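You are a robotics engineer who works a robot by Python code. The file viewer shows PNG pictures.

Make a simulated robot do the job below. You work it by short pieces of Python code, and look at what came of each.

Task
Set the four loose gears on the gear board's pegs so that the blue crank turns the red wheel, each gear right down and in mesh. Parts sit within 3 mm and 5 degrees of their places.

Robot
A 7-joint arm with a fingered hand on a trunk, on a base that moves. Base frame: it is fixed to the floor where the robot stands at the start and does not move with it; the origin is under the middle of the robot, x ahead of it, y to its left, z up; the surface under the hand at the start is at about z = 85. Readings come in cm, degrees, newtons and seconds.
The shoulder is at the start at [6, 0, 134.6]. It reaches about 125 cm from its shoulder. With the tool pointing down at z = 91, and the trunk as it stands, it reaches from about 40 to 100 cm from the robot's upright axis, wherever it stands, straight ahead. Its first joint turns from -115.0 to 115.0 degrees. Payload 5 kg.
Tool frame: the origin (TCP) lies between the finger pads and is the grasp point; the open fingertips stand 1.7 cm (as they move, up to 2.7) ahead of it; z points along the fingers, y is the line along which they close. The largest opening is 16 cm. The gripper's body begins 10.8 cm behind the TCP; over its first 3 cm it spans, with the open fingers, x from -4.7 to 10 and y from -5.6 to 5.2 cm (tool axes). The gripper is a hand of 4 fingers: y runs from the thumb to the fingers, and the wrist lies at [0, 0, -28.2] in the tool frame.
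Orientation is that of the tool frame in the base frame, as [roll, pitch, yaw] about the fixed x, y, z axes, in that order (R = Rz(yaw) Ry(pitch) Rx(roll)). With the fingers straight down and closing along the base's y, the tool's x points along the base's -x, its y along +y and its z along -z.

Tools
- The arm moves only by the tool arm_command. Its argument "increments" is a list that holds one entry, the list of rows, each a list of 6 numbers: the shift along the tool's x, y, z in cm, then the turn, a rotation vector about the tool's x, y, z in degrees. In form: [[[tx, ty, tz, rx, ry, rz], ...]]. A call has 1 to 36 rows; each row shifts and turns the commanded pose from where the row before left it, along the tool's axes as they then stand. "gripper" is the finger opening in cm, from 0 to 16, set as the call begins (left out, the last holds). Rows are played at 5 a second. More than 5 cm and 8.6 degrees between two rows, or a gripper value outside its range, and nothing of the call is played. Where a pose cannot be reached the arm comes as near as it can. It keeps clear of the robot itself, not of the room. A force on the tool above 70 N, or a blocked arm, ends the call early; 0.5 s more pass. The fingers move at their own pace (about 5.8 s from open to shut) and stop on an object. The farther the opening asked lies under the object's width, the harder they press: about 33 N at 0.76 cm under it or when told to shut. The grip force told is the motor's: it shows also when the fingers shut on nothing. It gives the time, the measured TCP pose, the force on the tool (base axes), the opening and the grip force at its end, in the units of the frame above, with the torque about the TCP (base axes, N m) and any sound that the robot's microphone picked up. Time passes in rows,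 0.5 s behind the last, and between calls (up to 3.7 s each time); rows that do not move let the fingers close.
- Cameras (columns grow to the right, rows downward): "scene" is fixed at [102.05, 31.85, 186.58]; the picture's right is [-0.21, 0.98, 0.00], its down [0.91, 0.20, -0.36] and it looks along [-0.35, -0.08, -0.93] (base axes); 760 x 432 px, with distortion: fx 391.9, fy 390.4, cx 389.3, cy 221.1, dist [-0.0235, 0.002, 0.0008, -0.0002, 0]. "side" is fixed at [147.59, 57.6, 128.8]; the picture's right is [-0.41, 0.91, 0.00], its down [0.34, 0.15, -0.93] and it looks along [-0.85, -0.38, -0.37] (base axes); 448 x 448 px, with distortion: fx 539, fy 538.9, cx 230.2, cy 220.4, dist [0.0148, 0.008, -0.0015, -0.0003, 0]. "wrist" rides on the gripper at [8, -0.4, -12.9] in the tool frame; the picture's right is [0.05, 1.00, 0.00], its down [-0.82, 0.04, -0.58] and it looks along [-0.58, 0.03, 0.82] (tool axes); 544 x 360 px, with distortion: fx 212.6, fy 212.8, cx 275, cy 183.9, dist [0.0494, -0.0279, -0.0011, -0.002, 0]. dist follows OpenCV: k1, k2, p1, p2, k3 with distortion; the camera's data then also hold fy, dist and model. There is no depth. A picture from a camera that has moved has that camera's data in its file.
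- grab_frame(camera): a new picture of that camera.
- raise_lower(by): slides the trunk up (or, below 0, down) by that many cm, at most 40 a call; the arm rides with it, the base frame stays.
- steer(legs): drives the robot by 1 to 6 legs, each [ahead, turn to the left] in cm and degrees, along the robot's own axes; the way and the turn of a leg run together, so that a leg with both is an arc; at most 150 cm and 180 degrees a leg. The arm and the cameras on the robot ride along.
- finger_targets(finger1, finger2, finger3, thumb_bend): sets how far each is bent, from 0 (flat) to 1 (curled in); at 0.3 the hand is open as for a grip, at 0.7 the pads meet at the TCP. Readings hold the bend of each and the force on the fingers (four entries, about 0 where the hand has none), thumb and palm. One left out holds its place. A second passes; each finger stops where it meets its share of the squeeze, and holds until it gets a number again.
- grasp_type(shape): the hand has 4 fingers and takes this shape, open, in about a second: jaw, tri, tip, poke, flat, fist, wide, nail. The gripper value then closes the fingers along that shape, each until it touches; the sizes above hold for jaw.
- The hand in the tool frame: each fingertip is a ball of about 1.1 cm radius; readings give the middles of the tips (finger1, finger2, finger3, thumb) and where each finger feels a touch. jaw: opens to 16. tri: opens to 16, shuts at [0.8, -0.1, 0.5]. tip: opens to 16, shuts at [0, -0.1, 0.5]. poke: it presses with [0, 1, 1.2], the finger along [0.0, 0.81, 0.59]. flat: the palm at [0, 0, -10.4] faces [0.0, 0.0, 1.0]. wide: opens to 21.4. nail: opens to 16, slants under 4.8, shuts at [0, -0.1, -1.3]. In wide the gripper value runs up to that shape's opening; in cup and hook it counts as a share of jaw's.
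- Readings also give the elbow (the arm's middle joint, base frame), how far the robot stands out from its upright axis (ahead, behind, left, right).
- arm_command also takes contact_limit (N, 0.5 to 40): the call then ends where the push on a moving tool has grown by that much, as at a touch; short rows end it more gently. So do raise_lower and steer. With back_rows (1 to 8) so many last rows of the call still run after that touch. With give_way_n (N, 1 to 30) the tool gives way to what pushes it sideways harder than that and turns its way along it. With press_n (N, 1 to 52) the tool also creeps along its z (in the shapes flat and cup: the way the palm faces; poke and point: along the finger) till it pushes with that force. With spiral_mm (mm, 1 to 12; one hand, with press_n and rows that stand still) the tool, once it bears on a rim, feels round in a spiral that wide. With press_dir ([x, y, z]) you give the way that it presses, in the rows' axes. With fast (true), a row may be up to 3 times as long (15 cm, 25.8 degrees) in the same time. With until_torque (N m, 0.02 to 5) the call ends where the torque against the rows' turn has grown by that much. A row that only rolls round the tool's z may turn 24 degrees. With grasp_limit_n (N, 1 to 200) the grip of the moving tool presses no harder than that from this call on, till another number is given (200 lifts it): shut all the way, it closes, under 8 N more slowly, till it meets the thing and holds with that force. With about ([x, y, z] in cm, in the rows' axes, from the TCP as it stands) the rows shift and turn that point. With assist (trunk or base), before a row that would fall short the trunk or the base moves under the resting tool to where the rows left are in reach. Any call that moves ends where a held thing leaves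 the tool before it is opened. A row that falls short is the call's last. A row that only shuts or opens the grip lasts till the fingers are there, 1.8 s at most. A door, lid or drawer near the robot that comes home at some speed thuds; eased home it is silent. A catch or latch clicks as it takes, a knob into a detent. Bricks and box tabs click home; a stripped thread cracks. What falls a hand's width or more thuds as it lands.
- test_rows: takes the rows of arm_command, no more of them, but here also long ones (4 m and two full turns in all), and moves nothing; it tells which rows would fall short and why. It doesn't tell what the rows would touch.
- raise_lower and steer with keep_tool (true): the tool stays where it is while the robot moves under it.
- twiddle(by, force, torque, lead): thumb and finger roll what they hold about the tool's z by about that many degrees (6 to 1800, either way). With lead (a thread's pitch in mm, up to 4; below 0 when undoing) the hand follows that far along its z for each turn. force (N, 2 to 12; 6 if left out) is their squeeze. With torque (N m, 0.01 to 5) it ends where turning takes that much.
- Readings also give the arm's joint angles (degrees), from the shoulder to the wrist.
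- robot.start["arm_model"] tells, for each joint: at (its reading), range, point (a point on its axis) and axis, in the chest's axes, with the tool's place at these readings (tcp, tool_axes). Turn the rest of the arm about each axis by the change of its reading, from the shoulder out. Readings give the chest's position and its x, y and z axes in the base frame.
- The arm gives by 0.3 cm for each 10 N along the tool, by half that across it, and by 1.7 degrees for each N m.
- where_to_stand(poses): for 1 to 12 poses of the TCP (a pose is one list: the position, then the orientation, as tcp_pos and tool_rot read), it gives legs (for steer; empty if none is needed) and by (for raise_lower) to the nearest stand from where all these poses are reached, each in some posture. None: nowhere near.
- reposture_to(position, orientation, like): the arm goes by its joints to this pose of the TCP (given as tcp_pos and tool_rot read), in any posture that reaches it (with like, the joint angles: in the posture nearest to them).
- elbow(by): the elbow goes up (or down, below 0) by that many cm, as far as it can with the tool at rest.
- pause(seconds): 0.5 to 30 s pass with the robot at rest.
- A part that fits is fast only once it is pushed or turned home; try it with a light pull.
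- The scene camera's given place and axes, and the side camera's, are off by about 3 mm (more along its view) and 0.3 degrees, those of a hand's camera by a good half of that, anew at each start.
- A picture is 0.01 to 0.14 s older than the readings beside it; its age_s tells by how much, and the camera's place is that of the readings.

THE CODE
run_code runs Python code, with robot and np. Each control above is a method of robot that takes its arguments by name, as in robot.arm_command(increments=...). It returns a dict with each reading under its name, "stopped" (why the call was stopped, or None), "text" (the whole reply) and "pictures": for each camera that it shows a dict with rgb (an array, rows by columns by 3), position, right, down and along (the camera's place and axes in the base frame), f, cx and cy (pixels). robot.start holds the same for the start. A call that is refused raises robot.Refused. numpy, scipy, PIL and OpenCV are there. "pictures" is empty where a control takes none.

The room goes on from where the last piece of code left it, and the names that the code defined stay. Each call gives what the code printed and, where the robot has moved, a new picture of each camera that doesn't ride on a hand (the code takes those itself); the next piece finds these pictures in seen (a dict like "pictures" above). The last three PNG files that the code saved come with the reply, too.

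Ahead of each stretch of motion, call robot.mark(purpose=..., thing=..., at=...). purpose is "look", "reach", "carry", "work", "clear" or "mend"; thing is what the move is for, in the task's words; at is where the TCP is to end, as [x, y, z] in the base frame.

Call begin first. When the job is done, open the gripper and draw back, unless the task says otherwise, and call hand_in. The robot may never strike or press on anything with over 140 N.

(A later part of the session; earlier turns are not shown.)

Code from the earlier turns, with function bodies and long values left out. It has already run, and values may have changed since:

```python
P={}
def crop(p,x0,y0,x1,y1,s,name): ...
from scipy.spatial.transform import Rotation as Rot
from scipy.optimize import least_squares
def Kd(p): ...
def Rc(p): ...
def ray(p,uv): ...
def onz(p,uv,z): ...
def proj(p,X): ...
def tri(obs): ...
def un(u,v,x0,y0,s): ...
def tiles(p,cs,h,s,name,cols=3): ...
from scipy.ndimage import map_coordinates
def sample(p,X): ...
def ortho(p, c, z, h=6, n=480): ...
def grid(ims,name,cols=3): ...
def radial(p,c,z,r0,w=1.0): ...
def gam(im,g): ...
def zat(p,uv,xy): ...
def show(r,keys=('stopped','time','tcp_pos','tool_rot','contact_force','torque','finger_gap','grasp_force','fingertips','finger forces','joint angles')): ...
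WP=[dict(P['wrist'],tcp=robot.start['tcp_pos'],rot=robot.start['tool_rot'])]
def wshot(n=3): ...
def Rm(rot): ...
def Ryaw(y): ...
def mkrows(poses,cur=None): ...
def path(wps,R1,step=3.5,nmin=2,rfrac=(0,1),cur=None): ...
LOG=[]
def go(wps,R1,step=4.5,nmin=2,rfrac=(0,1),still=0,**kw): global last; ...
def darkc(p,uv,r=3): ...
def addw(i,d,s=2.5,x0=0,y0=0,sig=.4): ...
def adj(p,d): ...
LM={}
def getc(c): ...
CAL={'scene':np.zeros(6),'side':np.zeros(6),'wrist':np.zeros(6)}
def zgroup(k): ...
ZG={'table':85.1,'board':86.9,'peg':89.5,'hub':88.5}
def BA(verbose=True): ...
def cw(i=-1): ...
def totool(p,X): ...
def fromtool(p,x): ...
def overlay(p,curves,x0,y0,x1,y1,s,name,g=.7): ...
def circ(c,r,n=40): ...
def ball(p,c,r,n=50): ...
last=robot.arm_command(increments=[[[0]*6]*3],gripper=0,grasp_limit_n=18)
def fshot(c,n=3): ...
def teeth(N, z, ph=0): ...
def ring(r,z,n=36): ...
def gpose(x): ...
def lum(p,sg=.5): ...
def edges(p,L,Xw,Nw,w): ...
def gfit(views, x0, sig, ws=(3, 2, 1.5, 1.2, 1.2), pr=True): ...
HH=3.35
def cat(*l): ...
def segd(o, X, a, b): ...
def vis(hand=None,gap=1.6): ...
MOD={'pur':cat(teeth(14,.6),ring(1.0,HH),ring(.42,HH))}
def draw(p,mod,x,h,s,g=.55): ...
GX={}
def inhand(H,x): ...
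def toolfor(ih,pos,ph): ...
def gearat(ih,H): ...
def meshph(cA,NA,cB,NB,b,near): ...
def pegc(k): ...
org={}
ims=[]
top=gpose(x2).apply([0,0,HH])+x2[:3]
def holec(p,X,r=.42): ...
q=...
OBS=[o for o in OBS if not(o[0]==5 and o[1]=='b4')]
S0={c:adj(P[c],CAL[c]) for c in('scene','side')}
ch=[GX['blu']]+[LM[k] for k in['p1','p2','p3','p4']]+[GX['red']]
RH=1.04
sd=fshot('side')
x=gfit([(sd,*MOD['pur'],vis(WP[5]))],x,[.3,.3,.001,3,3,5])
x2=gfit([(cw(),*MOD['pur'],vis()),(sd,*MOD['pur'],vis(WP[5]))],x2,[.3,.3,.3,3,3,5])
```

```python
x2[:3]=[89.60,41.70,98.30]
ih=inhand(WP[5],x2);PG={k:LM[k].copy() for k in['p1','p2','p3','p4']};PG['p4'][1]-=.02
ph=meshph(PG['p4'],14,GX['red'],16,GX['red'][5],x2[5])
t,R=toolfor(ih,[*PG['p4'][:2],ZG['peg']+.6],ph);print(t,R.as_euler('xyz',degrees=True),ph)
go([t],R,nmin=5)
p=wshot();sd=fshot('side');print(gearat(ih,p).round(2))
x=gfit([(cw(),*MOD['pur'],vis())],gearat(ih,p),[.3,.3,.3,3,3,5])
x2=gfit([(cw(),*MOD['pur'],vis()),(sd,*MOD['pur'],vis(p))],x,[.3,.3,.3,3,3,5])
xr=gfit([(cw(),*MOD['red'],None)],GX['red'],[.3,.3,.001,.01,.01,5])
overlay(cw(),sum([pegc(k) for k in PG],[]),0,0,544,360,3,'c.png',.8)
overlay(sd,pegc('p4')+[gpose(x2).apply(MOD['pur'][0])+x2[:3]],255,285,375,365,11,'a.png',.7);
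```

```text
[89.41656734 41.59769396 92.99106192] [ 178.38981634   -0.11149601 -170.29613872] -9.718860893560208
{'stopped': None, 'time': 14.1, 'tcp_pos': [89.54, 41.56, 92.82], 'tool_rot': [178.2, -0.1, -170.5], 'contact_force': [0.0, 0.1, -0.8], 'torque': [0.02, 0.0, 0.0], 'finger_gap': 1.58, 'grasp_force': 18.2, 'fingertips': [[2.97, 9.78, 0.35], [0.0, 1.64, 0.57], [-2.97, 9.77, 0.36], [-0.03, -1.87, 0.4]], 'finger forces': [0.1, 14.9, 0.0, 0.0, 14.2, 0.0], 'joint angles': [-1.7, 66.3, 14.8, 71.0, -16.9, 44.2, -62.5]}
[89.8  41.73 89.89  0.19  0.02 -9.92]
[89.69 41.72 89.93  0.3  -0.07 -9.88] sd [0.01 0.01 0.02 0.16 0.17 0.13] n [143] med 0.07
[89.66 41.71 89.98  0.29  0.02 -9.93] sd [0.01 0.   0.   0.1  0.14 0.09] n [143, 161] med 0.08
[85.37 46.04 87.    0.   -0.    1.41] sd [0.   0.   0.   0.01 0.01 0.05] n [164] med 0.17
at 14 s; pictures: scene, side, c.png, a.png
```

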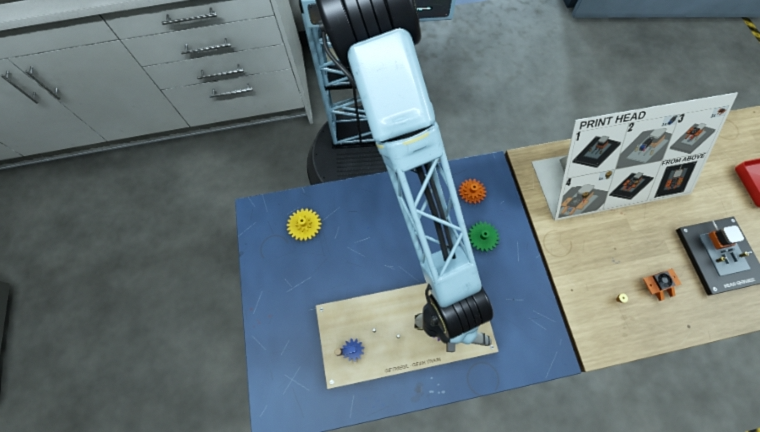

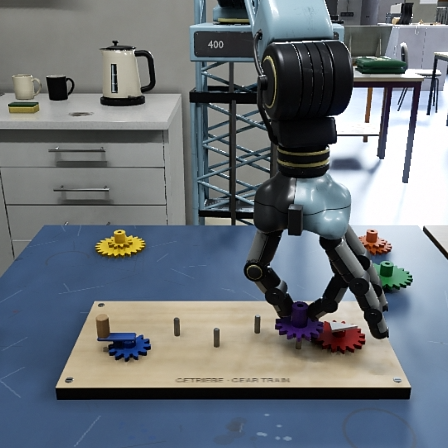

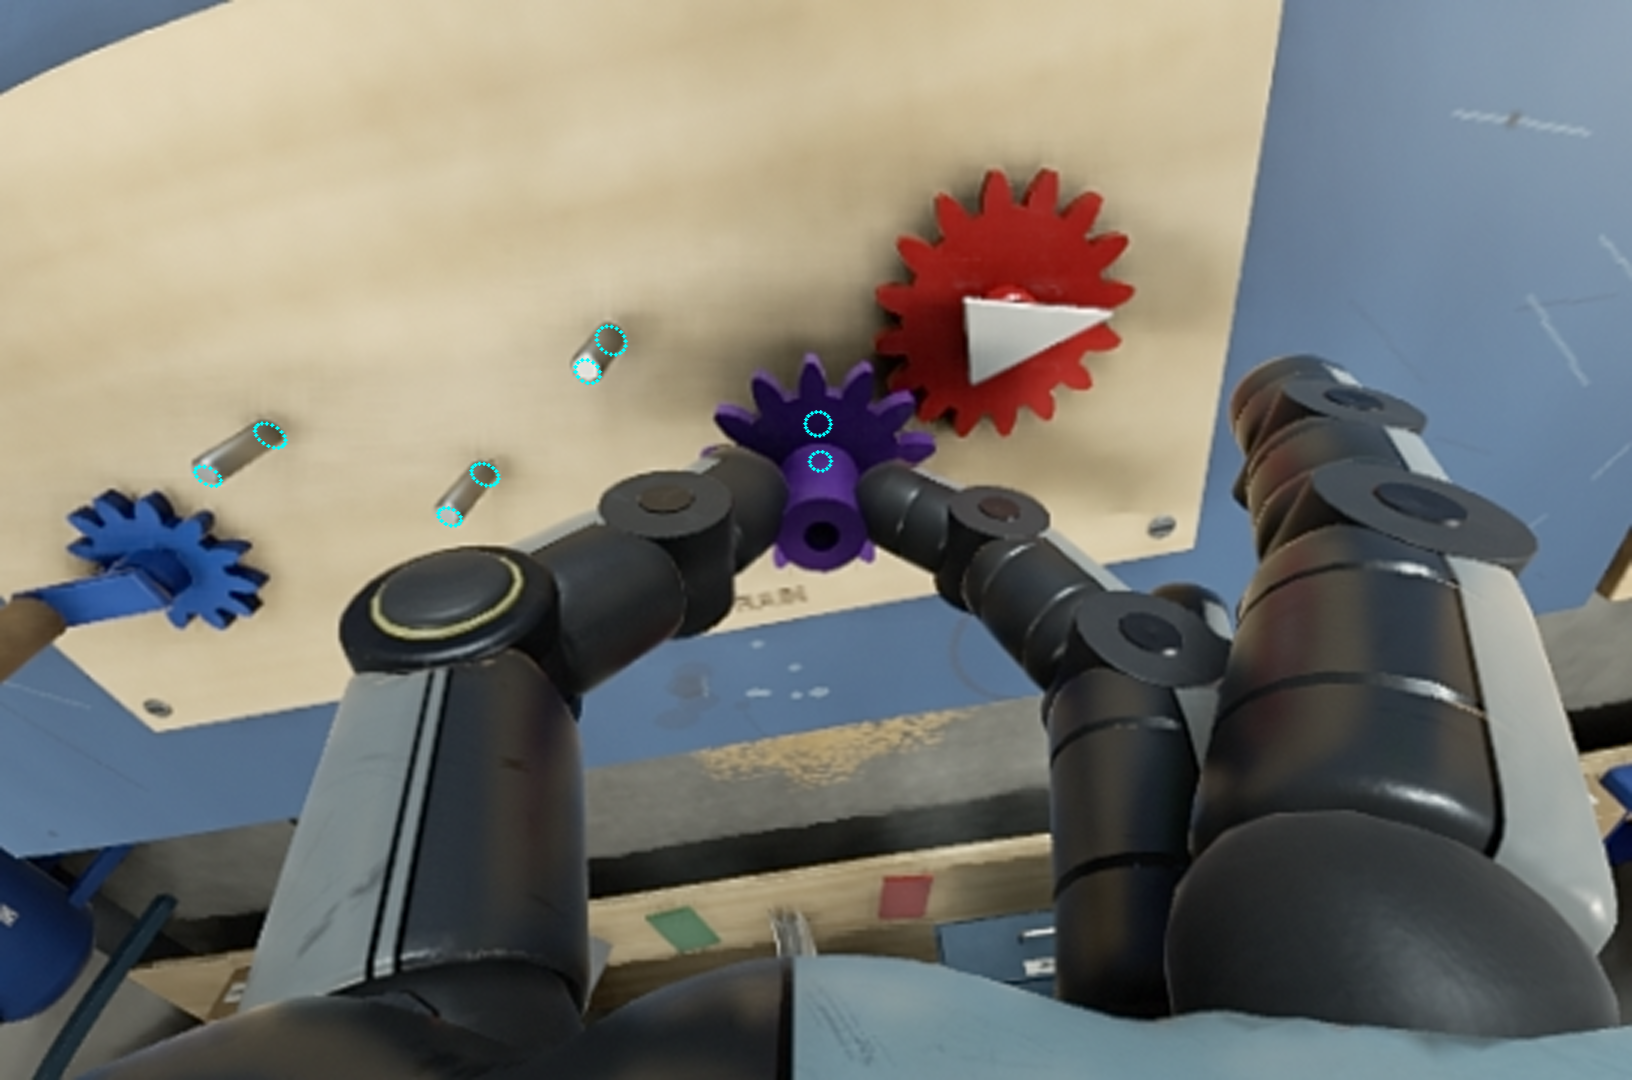

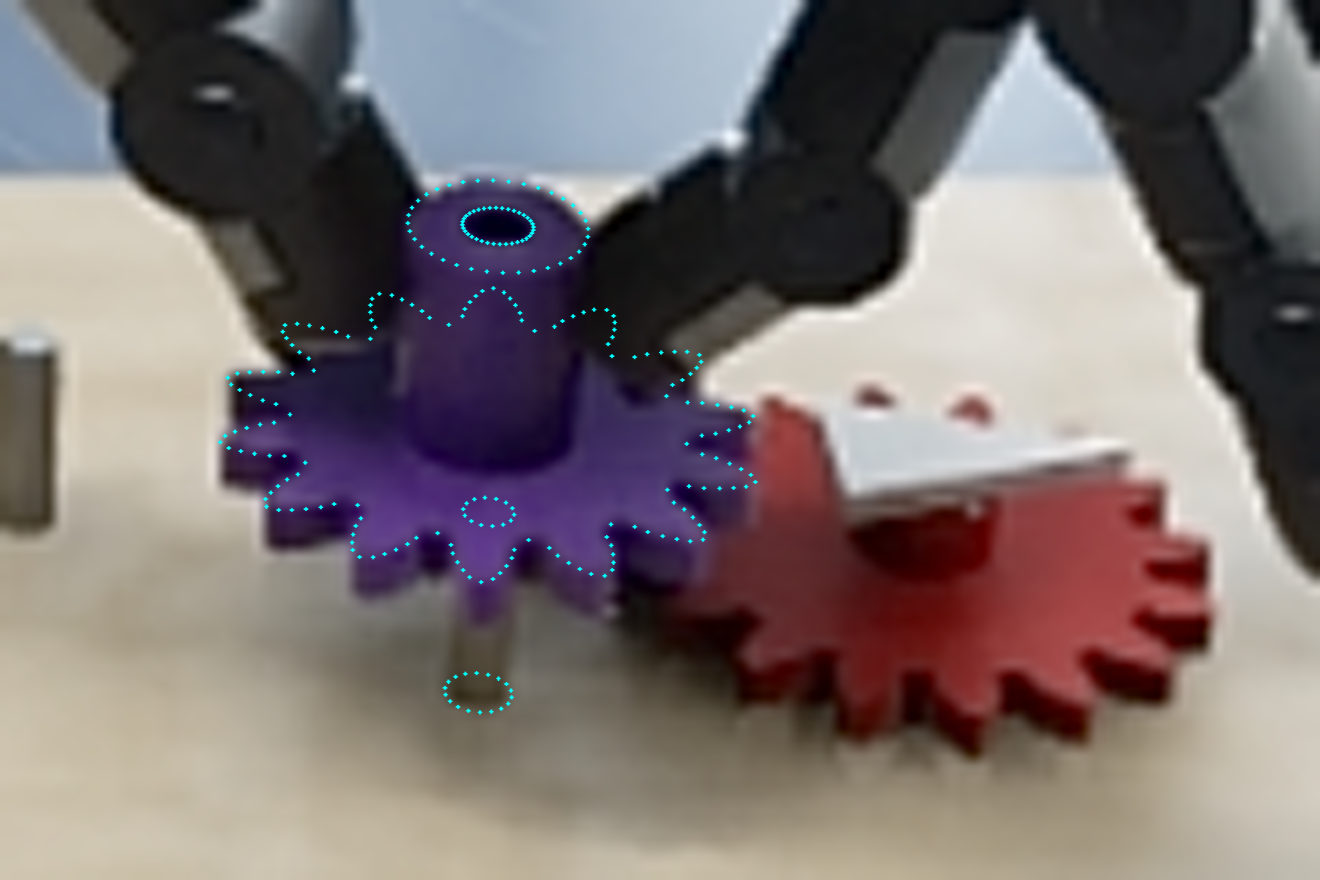

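```python
def rel(steps,about=None,**kw):
    # steps: base-frame shifts [dx,dy,dz] or with a base-frame rotation vector added
    global last
    R=Rm(last['tool_rot']);rows=[]
    for s in steps:
        s=np.r_[s,np.zeros(6-len(s))];rv=R.inv().apply(s[3:]);rows.append([float(v) for v in np.r_[R.inv().apply(s[:3]),rv]]);R=R*Rot.from_rotvec(rv,degrees=True)
    if about is not None: kw['about']=[float(v) for v in about]
    last=robot.arm_command(increments=[rows],**kw);LOG.append(last);show(last);return last
rel([[-.1,.02,-.2]]+[[0,0,-.2]]*4+[[0,0,-.3]]*4+[[0,0,-.18]]*5,contact_limit=6)
p=wshot();sd=fshot('side');print(gearat(ih,p).round(2))
x2=gfit([(cw(),*MOD['pur'],vis()),(sd,*MOD['pur'],vis(p))],gearat(ih,p),[.3,.3,.3,3,3,5])
overlay(cw(),sum([pegc(k) for k in PG],[]),100,60,460,260,4,'c.png',.6)
overlay(sd,pegc('p4')+[gpose(x2).apply(MOD['pur'][0])+x2[:3]],255,285,400,375,10,'a.png',.7);
```

```text
{'stopped': None, 'time': 17.3, 'tcp_pos': [89.43, 41.47, 89.91], 'tool_rot': [178.6, 0.0, -170.4], 'contact_force': [-0.9, 2.8, 0.9], 'torque': [0.01, 0.02, 0.01], 'finger_gap': 1.57, 'grasp_force': 18.0, 'fingertips': [[2.97, 9.78, 0.35], [0.07, 1.81, 0.59], [-2.97, 9.77, 0.36], [0.12, -1.85, 0.31]], 'finger forces': [0.1, 17.0, 0.0, 0.0, 13.9, 0.0], 'joint angles': [-2.2, 68.9, 14.2, 69.9, -17.5, 42.8, -62.1]}
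[89.7  41.62 86.98 -0.19 -0.14 -9.82]
[89.58 41.74 86.93  0.19 -0.34 -9.8 ] sd [0.01 0.   0.   0.1  0.16 0.09] n [138, 161] med 0.17
at 17 s; pictures: scene, side, c.png, a.png
```

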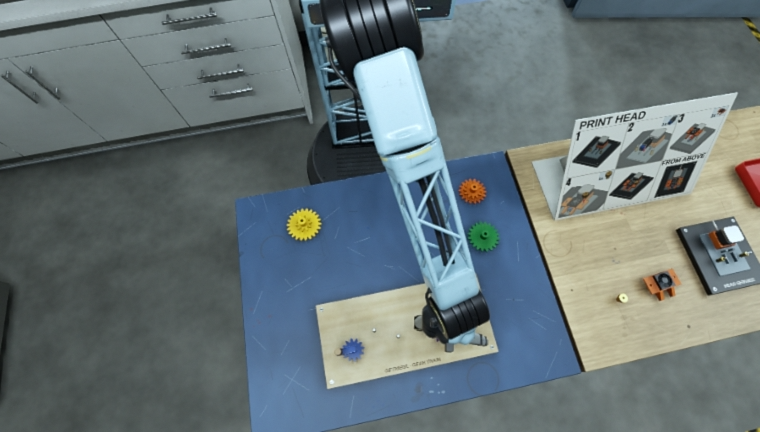

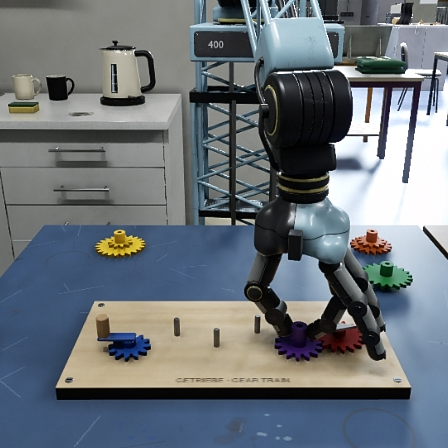

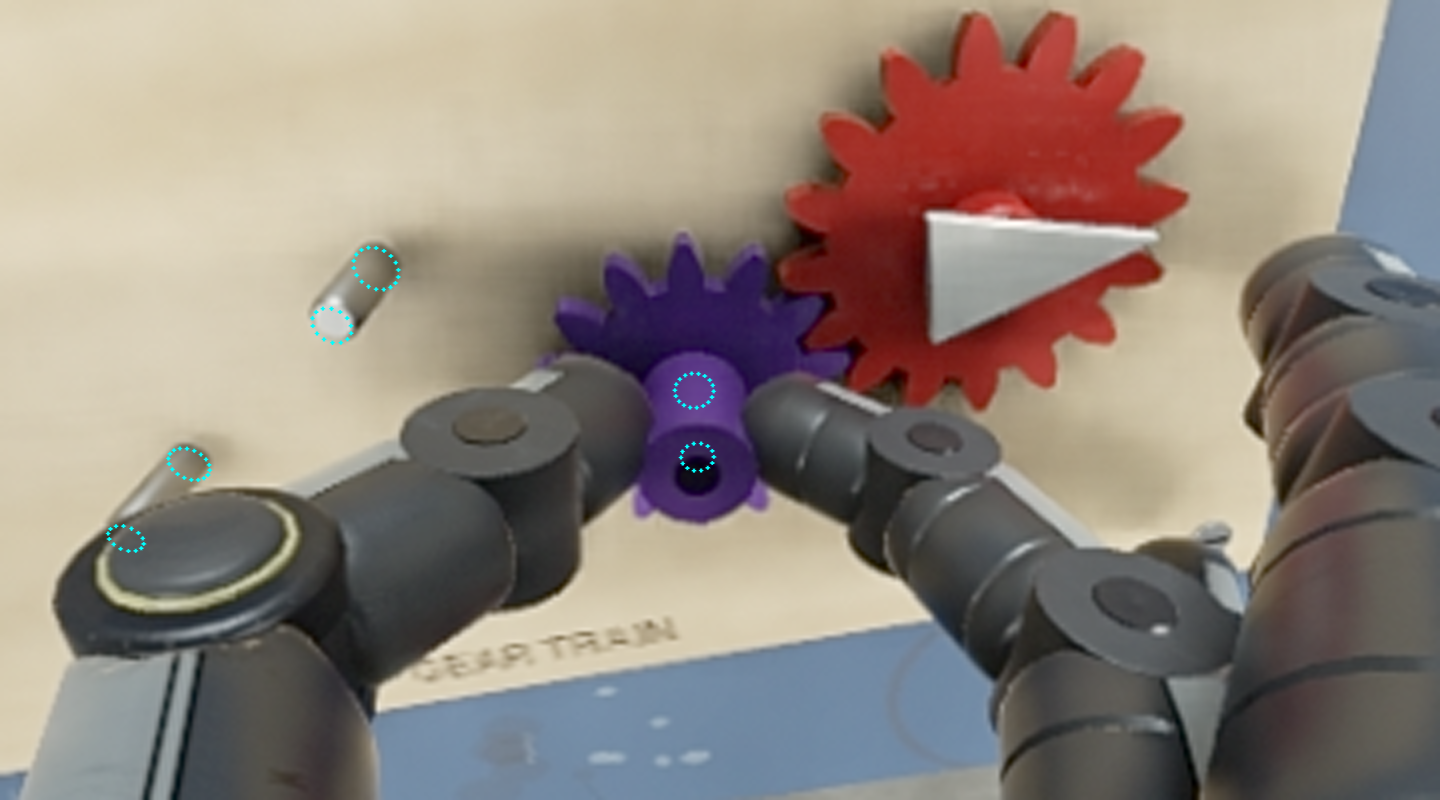

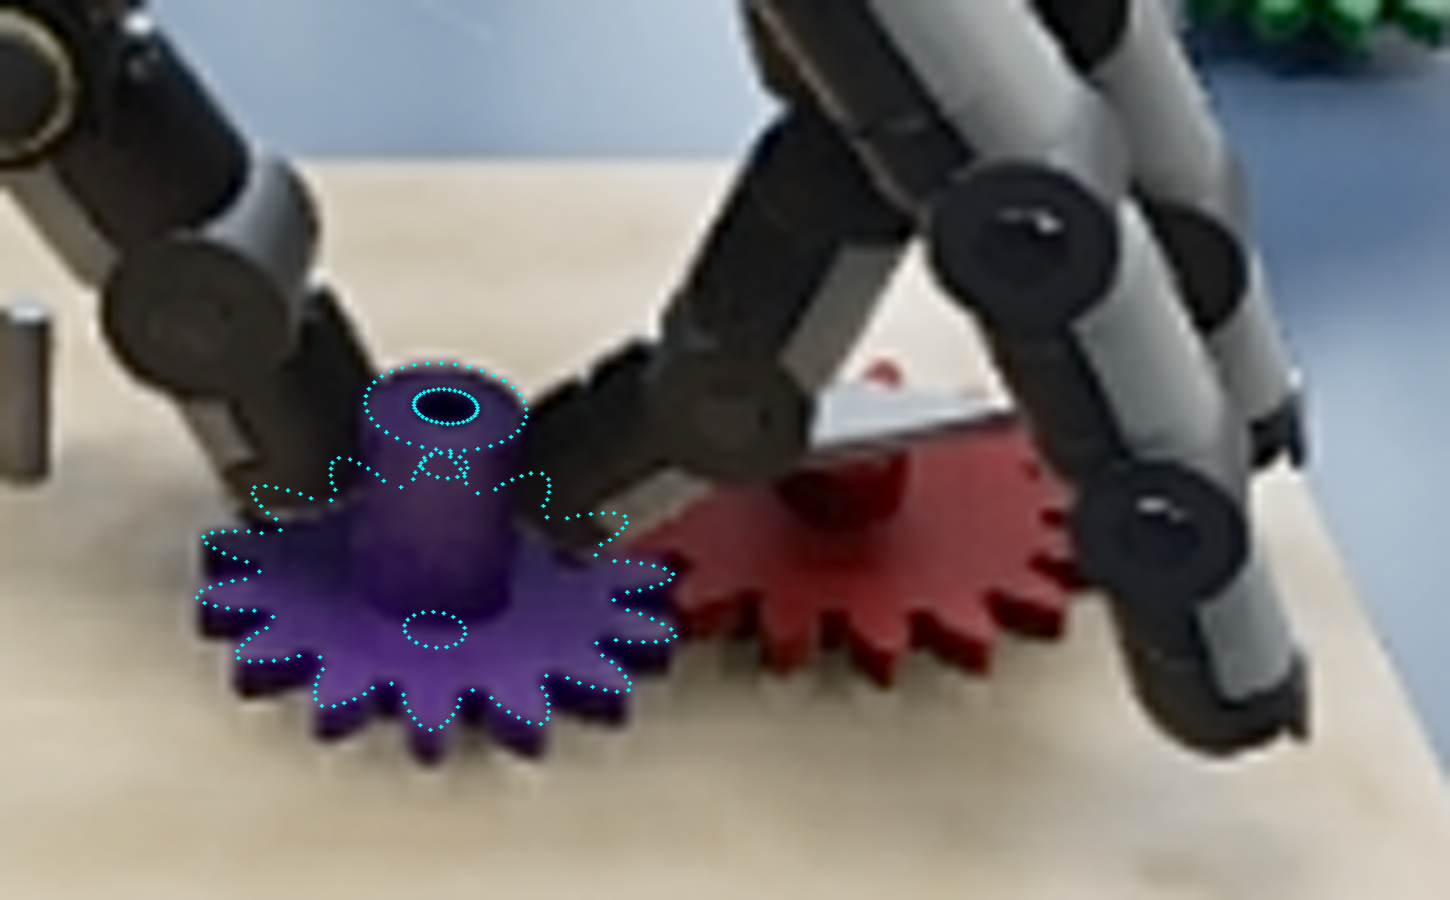

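```python
GX['pur']=np.r_[PG['p4'][:2],86.95,0,0,x2[5]]
def phscan(views,N,c,zs):
    best=[]
    for z in zs:
        for ph in np.arange(0,360/N,.5):
            A,B=teeth(N,z,ph);sc=0
            for p,L in views:
                Xw=A+c;ok=vis()(dict(position=p['position']),Xw,np.r_[c,0,0,0]) if ph==0 or True else None
                u=proj(p,Xw+.07*B);v=proj(p,Xw-.07*B);H,Wd=L.shape;ok&=(u[:,1]>1)&(u[:,0]>1)&(u[:,0]<Wd-2)
                if ok.sum(): sc+=np.sum(np.sqrt(abs(map_coordinates(L,u.T[::-1],order=1)-map_coordinates(L,v.T[::-1],order=1)))[ok])/ok.sum()
            best.append((sc,z,ph))
    best.sort(reverse=True);return best[0]
zt=ZG['hub']-HH
VW={'yel':[S0['scene'],S0['side'],cw(0),cw(1)],'ora':[S0['scene'],S0['side']],'grn':[S0['scene'],S0['side'],cw(1)]}
for k,N,zs in(('yel',22,[.6]),('yel',10,np.arange(1.1,1.7,.1)),('ora',18,[.6]),('ora',12,np.arange(1.1,1.7,.1)),('grn',20,np.arange(1.1,1.7,.05))):
    print(k,N,np.round(phscan([(p,lum(p)) for p in VW[k]],N,np.r_[LM[k][:2],zt],zs),2))
for nm,a,b in(('arrowtip',(1019,769),(1273,463)),('arrowb1',(931,759),(1154,446)),('arrowb2',(946,808),(1167,483))):
    print(nm,tri([(S0['scene'],un(*a,270,160,5)),(S0['side'],un(*b,40,210,4))]))
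```

```text
yel 22 [23.12  0.6   7.  ]
yel 10 [11.47  1.4   7.  ]
ora 18 [ 6.48  0.6  19.  ]
ora 12 [6.26 1.4  9.  ]
grn 20 [12.71  1.35  2.  ]
arrowtip (array([84.51748871, 48.59004823, 89.08965577]), [array([-0.69,  0.06]), array([ 1.28, -0.13])])
arrowb1 (array([84.87379901, 44.47513325, 88.87361916]), [array([-0.01,  0.  ]), array([ 0.01, -0.  ])])
arrowb2 (array([87.09757259, 45.50769022, 89.0138981 ]), [array([-0.18,  0.02]), array([ 0.33, -0.03])])
at 17 s; pictures: none, as the robot has not moved
```

```python
ZT=1.38
MOD['yel']=cat(teeth(22,.6),teeth(10,ZT),ring(RH,HH),ring(.41,HH))
MOD['ora']=cat(teeth(18,.6),teeth(12,ZT),ring(RH,HH),ring(.41,HH))
MOD['grn']=cat(teeth(20,ZT),ring(RH,HH),ring(.41,HH))
G0={k:gfit([(p,*MOD[k],lambda p,X,x:vis()(dict(position=p['position']),X,x)) for p in VW[k]],[*LM[k][:2],zt,0,0,a],[.2,.2,.05,.01,.01,3]) for k,a in(('yel',7),('ora',39),('grn',2))}
s=np.array(last['tcp_pos'])
robot.mark(purpose='clear',thing='purple gear',at=[float(s[0]),float(s[1]),94.0])
rel([[0,0,0]],gripper=3.4)
s=np.array(last['tcp_pos']);t=[*G0['ora'][:2],92.5]
robot.mark(purpose='reach',thing='orange gear',at=[float(t[0]),float(t[1]),88.4])
go([s+[0,0,3.5],s+[-4,.2,7.5],[t[0]+6,t[1],97],t],-125,rfrac=(.15,.95),gripper=4.0)
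p=wshot();crop(gam(p['rgb'],.8),0,0,544,360,2.5,'c.png')
xo=gfit([(cw(),*MOD['ora'],vis(gap=4))],G0['ora'],[.3,.3,.001,.01,.01,5])
xo2=gfit([(cw(),*MOD['ora'],vis(gap=4))],xo,[.3,.3,.3,2,2,5])
grid([draw(cw(),MOD['ora'],xo,55,8,.8)],'a.png',1)
```

```text
[69.78  0.03 85.25 -0.    0.    6.77] sd [0.   0.   0.   0.01 0.01 0.04] n [394, 384, 367, 204] med 0.18
[49.54 44.09 85.18  0.    0.   38.76] sd [0.01 0.01 0.01 0.01 0.01 0.11] n [392, 357] med 0.18
[62.76 48.9  85.15  0.    0.    1.83] sd [0.   0.   0.01 0.01 0.01 0.06] n [271, 276, 279] med 0.18
{'stopped': None, 'time': 19.0, 'tcp_pos': [89.47, 41.44, 89.84], 'tool_rot': [178.6, 0.0, -170.4], 'contact_force': [0.0, 0.6, 0.3], 'torque': [0.01, 0.02, -0.01], 'finger_gap': 3.51, 'grasp_force': 0.1, 'fingertips': [[3.01, 12.34, -1.34], [0.03, 2.81, 0.59], [-3.03, 12.4, -1.44], [0.04, -2.9, 0.34]], 'finger forces': [0.1, 0.1, 0.0, 0.0, 0.0, 0.0], 'joint angles': [-2.2, 68.9, 14.1, 69.9, -17.5, 42.8, -62.1]}
{'stopped': None, 'time': 22.7, 'tcp_pos': [49.42, 44.22, 92.63], 'tool_rot': [-179.9, 0.1, -125.0], 'contact_force': [-0.6, -0.1, 0.3], 'torque': [-0.01, -0.01, 0.01], 'finger_gap': 4.14, 'grasp_force': 0.2, 'fingertips': [[2.95, 12.54, -1.45], [0.0, 3.11, 0.58], [-3.06, 12.38, -1.46], [-0.01, -3.29, 0.44]], 'finger forces': [0.0, 0.1, 0.0, 0.0, 0.0, 0.1], 'joint angles': [-25.6, 47.7, 9.7, 122.1, -34.6, 12.6, -61.9]}
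[49.54 43.81 85.18  0.   -0.   38.97] sd [0.   0.   0.   0.01 0.01 0.05] n [360] med 0.17
[49.55 43.83 85.15  0.2  -0.24 38.96] sd [0.01 0.01 0.02 0.11 0.12 0.05] n [365] med 0.17
at 23 s; pictures: scene, side, c.png, a.png
```

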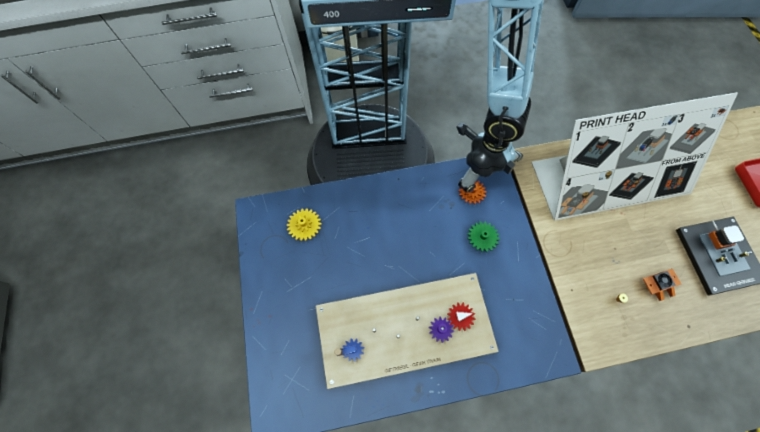

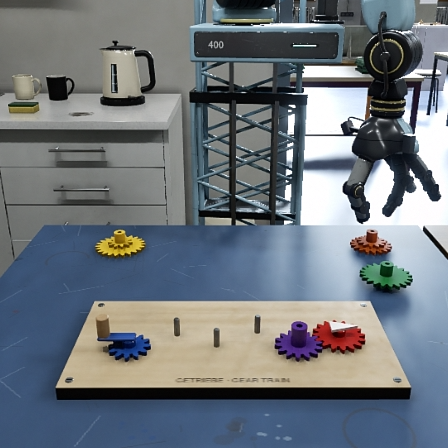

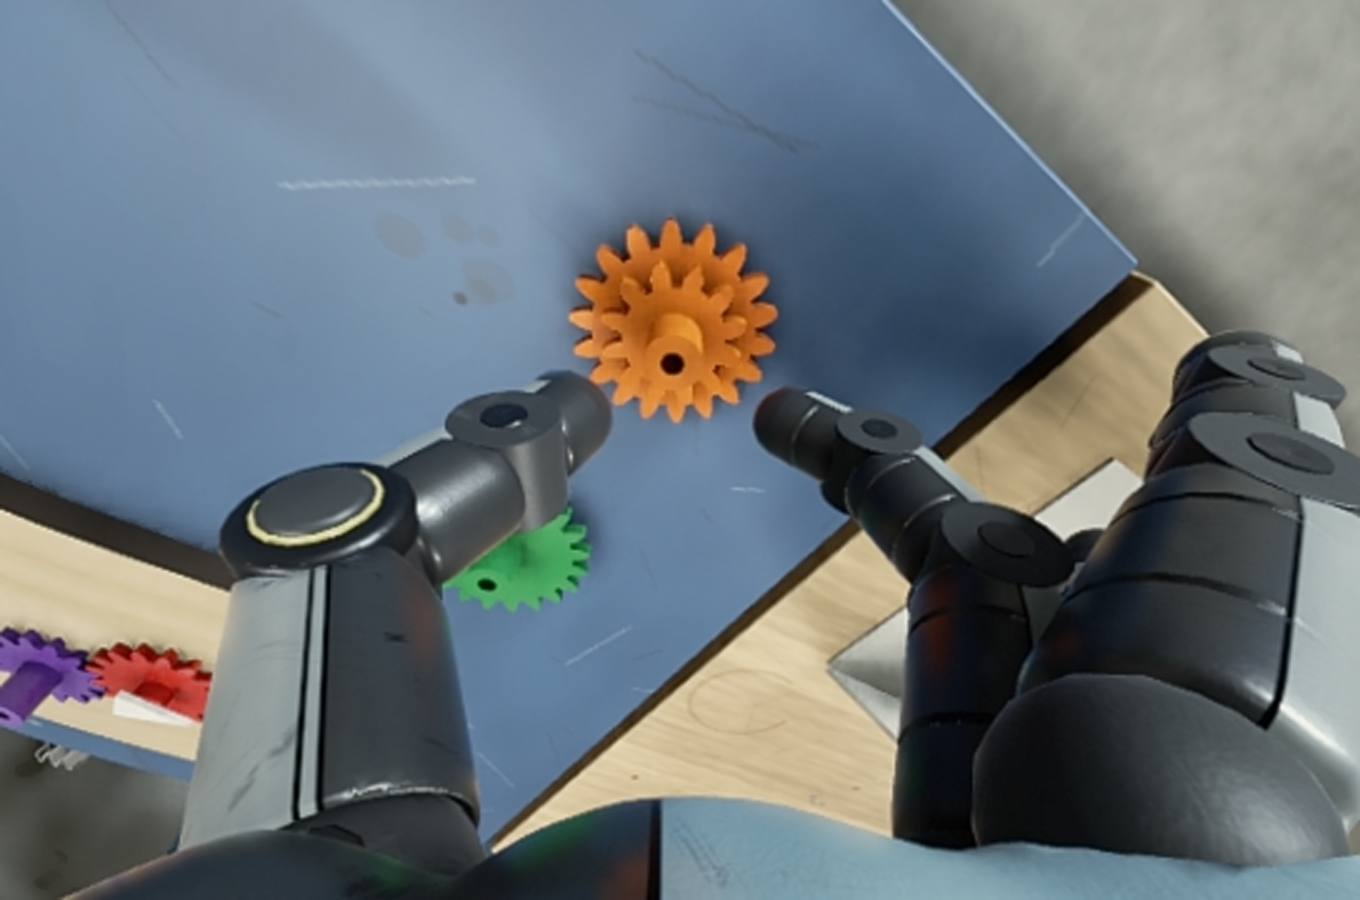

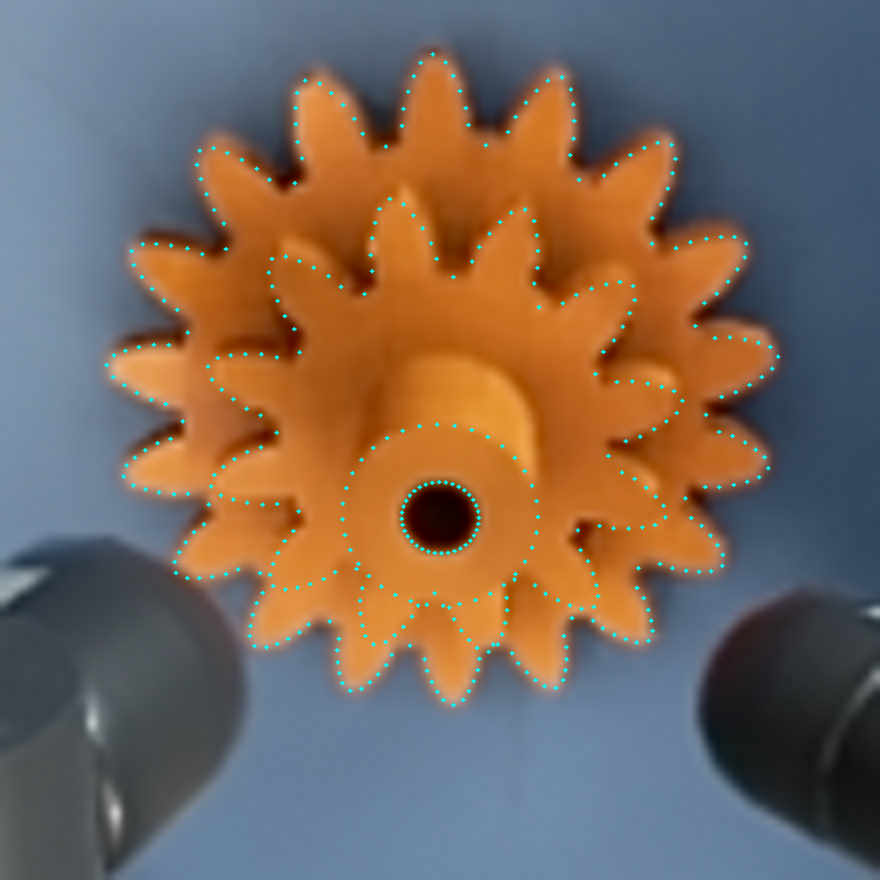

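```python
t=[49.54,43.86,88.40]
go([t],Rm([178.3,0,-125]),nmin=5,gripper=3.4)
p=wshot();x=gfit([(cw(),*MOD['ora'],vis(gap=3.4))],xo,[.3,.3,.3,.5,.5,5]);print('in tool',totool(p,x[:3]+[0,0,2.7]))
off=totool(p,x[:3]+[0,0,2.7])
if abs(off[0])<.25 and abs(off[1])<.45:
    rel([[0,0,0]]*2,gripper=0,grasp_limit_n=18)
    p=wshot();xo=gfit([(cw(),*MOD['ora'],vis())],x,[.3,.3,.3,3,3,5]);ih=inhand(p,xo);print(ih[0])
grid([draw(cw(),MOD['ora'],xo,60,8,.7)],'a.png',1)
sc=fshot('scene');sd=fshot('side')
def nohand(p,X,x): return vis()(dict(position=p['position']),X,x)
GX['pur']=gfit([(sc,*MOD['pur'],nohand),(sd,*MOD['pur'],nohand)],GX['pur'],[.3,.3,.3,1,1,5])
```

```text
{'stopped': None, 'time': 24.2, 'tcp_pos': [49.64, 43.85, 88.36], 'tool_rot': [177.9, 0.0, -125.1], 'contact_force': [-0.5, -0.9, -1.0], 'torque': [0.0, 0.02, 0.01], 'finger_gap': 3.46, 'grasp_force': 0.1, 'fingertips': [[2.95, 12.54, -1.45], [-0.01, 2.62, 0.61], [-3.0, 11.91, -1.12], [-0.04, -3.01, 0.39]], 'finger forces': [0.1, 0.0, 0.0, 0.0, 0.0, 0.0], 'joint angles': [-24.7, 52.6, 9.1, 120.5, -35.6, 9.0, -62.4]}
[49.67 44.01 85.25  0.38 -0.23 38.87] sd [0.01 0.01 0.02 0.1  0.1  0.05] n [264] med 0.11
in tool [-0.15150895  0.04992838  0.41322172]
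{'stopped': None, 'time': 26.1, 'tcp_pos': [49.61, 43.89, 88.33], 'tool_rot': [178.1, 0.1, -125.0], 'contact_force': [0.2, -0.3, 0.9], 'torque': [-0.01, 0.0, 0.0], 'finger_gap': 1.72, 'grasp_force': 18.2, 'fingertips': [[2.98, 10.7, -0.22], [0.02, 1.82, 0.56], [-2.99, 10.74, -0.04], [0.02, -1.97, 0.33]], 'finger forces': [0.0, 16.0, 0.0, 0.0, 16.4, 0.1], 'joint angles': [-24.7, 52.6, 9.0, 120.5, -35.6, 9.0, -62.4]}
[49.59 44.1  85.3   0.05 -0.51 35.88] sd [0.01 0.01 0.02 0.11 0.12 0.06] n [234] med 0.1
[-0.15508382  0.03977423  3.03416724]
[89.66 41.73 86.99 -0.1  -0.13 -9.68] sd [0.01 0.01 0.01 0.15 0.15 0.13] n [230, 210] med 0.17
at 26 s; pictures: scene, side, a.png
```

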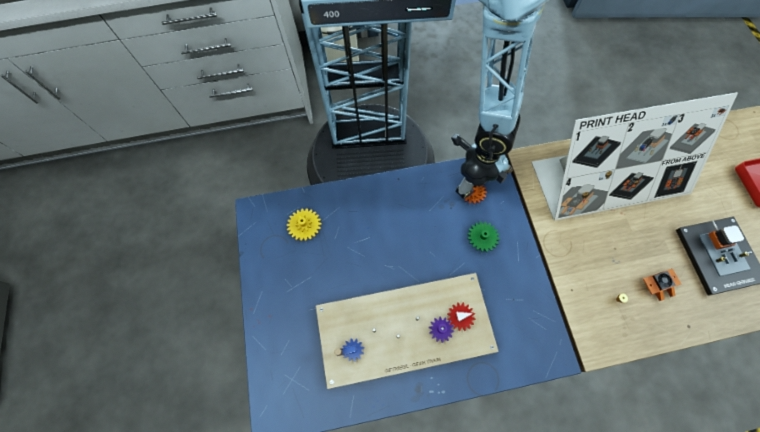

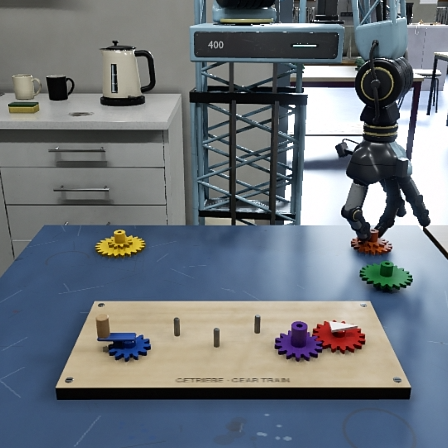

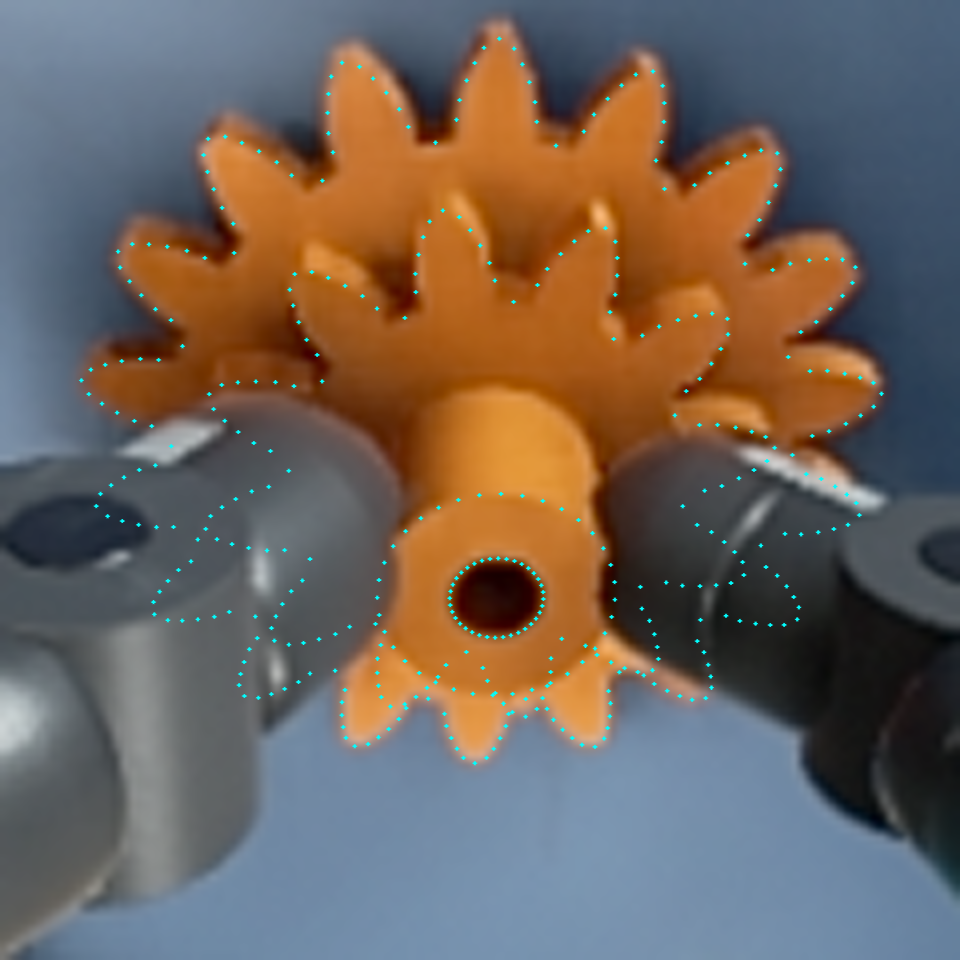

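```python
pho=meshph(PG['p3'],18,PG['p4'],14,GX['pur'][5],xo[5]);print('orange phase',pho)
def combos(pho):
    g1=meshph(PG['p2'],20,PG['p3'],12,pho,0);y0=meshph(PG['p1'],22,GX['blu'],12,GX['blu'][5],0)
    for k in range(-6,6):
        y=y0+k*360/22;print('yellow',round(y,1),'green mismatch deg',round(meshph(PG['p2'],20,PG['p1'],10,y,g1)-g1,2),'green',round(g1,1))
combos(pho)
t,R=toolfor(ih,[*PG['p3'][:2],ZG['peg']+.7],pho);print(t,R.as_euler('xyz',degrees=True))
robot.mark(purpose='carry',thing='orange gear',at=[float(t[0]),float(t[1]),90.0])
s=np.array(last['tcp_pos'])
go([s+[.2,0,4],[s[0]+6,s[1]-1.3,96.5],[t[0]-6,t[1]+1,97.5],t+[-.3,0,2],t],R,rfrac=(.15,.9))
def hover(k,refs,g=1.7):
    p=wshot();sd=fshot('side');xe=gearat(ih,p);print('by tcp',xe.round(2))
    q=cw()
    x=gfit([(q,*MOD[k],vis(gap=g))],xe,[.3,.3,.3,3,3,5])
    def free(p,X,y):
        o=np.array(p['position']);ok=vis(gap=g)(p,X,y)
        Y=o+(X-o)*((x[2]+.5-o[2])/(X[:,2]-o[2]))[:,None];rr=np.linalg.norm(MOD[k][0][:,:2],axis=1).max()
        return ok&(np.linalg.norm(Y[:,:2]-x[:2],axis=1)>rr+.2)
    D=[];L=lum(q)
    for r in refs:
        print(r,GX[r].round(2),end=' -> ');y=gfit([(q,*MOD[r],free)],GX[r],[.3,.3,.001,.01,.01,3])
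        A,B=MOD[r];Xw=gpose(y).apply(A)+y[:3];e,n,ok=edges(q,L,Xw,gpose(y).apply(B),1.2);ok&=free(q,Xw,y)
        D.append(((gpose(y).apply(A)+GX[r][:3])[ok],e[ok],n[ok]))
    d=least_squares(lambda d:np.concatenate([((proj(adj(q,d),X)-e)*n).sum(1)/.5 for X,e,n in D]+[d/[.06,.06,.06,.06,.06,.06]*.5]*4),np.zeros(6),loss='cauchy',f_scale=1).x
    q2=adj(q,d);print('cam fix',d.round(2));print('wrist, on the map:',end=' ')
    x=gfit([(q2,*MOD[k],vis(gap=g))],x,[.3,.3,.3,3,3,5]);print('with side:',end=' ')
    x2=gfit([(q2,*MOD[k],vis(gap=g)),(sd,*MOD[k],vis(p,g))],x,[.3,.3,.3,3,3,5])
    overlay(q2,sum([pegc(j) for j in PG],[]),40,20,500,260,3.5,'c.png',.8)
    c=proj(sd,x2[:3]).astype(int)
    overlay(sd,[gpose(x2).apply(MOD[k][0])+x2[:3]],c[0]-85,c[1]-45,c[0]+85,c[1]+45,9,'a.png',.7)
    return x,x2
GX['pur'][:3]=[89.67,41.75,86.97];GX['pur'][3:5]=0
x,x2=hover('ora',['pur','red','blu']);print(PG['p3'])
```

```text
orange phase 37.55002642734416
yellow -93.2 green mismatch deg 8.23 green 1.1
yellow -76.8 green mismatch deg 0.04 green 1.1
yellow -60.5 green mismatch deg -8.14 green 1.1
yellow -44.1 green mismatch deg 1.68 green 1.1
yellow -27.7 green mismatch deg -6.5 green 1.1
yellow -11.4 green mismatch deg 3.32 green 1.1
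yellow 5.0 green mismatch deg -4.86 green 1.1
yellow 21.4 green mismatch deg 4.95 green 1.1
yellow 37.7 green mismatch deg -3.23 green 1.1
yellow 54.1 green mismatch deg 6.59 green 1.1
yellow 70.5 green mismatch deg -1.59 green 1.1
yellow 86.8 green mismatch deg 8.23 green 1.1
[88.48225333 35.2628192  93.19327511] [ 177.71386864   -0.22918148 -123.3318124 ]
{'stopped': None, 'time': 29.8, 'tcp_pos': [88.46, 35.07, 93.07], 'tool_rot': [177.7, -0.5, -123.2], 'contact_force': [0.2, -0.6, 0.2], 'torque': [-0.03, 0.01, -0.02], 'finger_gap': 1.72, 'grasp_force': 17.9, 'fingertips': [[3.0, 9.58, 0.32], [0.02, 1.82, 0.56], [-3.0, 9.92, 0.32], [0.02, -1.97, 0.33]], 'finger forces': [0.0, 15.8, 0.1, 0.0, 16.4, 0.0], 'joint angles': [9.8, 66.1, 26.9, 77.0, -32.5, 46.2, -103.3]}
by tcp [88.4  35.27 90.04 -0.22  0.16 37.68]
[88.42 35.36 89.86 -0.11  0.13 37.63] sd [0.01 0.01 0.02 0.12 0.12 0.06] n [241] med 0.09
pur [89.67 41.75 86.97  0.    0.   -9.68] -> [ 89.63  41.68  86.97   0.    -0.   -10.05] sd [0.01 0.01 0.   0.01 0.01 0.22] n [116] med 0.09
red [85.48 46.08 87.    0.   -0.    1.43] -> [85.48 45.97 87.    0.   -0.    1.87] sd [0.01 0.02 0.   0.01 0.01 0.41] n [54] med 0.09
blu [99.   21.72 86.99  0.    0.   -6.33] -> [99.02 21.72 86.99  0.    0.   -5.89] sd [0.   0.   0.   0.01 0.01 0.1 ] n [107] med 0.18
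cam fix [ 0.01  0.04 -0.03  0.03 -0.02 -0.14]
wrist, on the map: [88.42 35.39 89.91 -0.04  0.2  37.53] sd [0.01 0.01 0.02 0.12 0.12 0.06] n [242] med 0.08
with side: [88.41 35.36 89.95 -0.21  0.11 37.45] sd [0.   0.   0.   0.09 0.09 0.05] n [242, 244] med 0.18
[88.42648093 35.47060822 89.46381603]
at 30 s; pictures: scene, side, c.png, a.png
```

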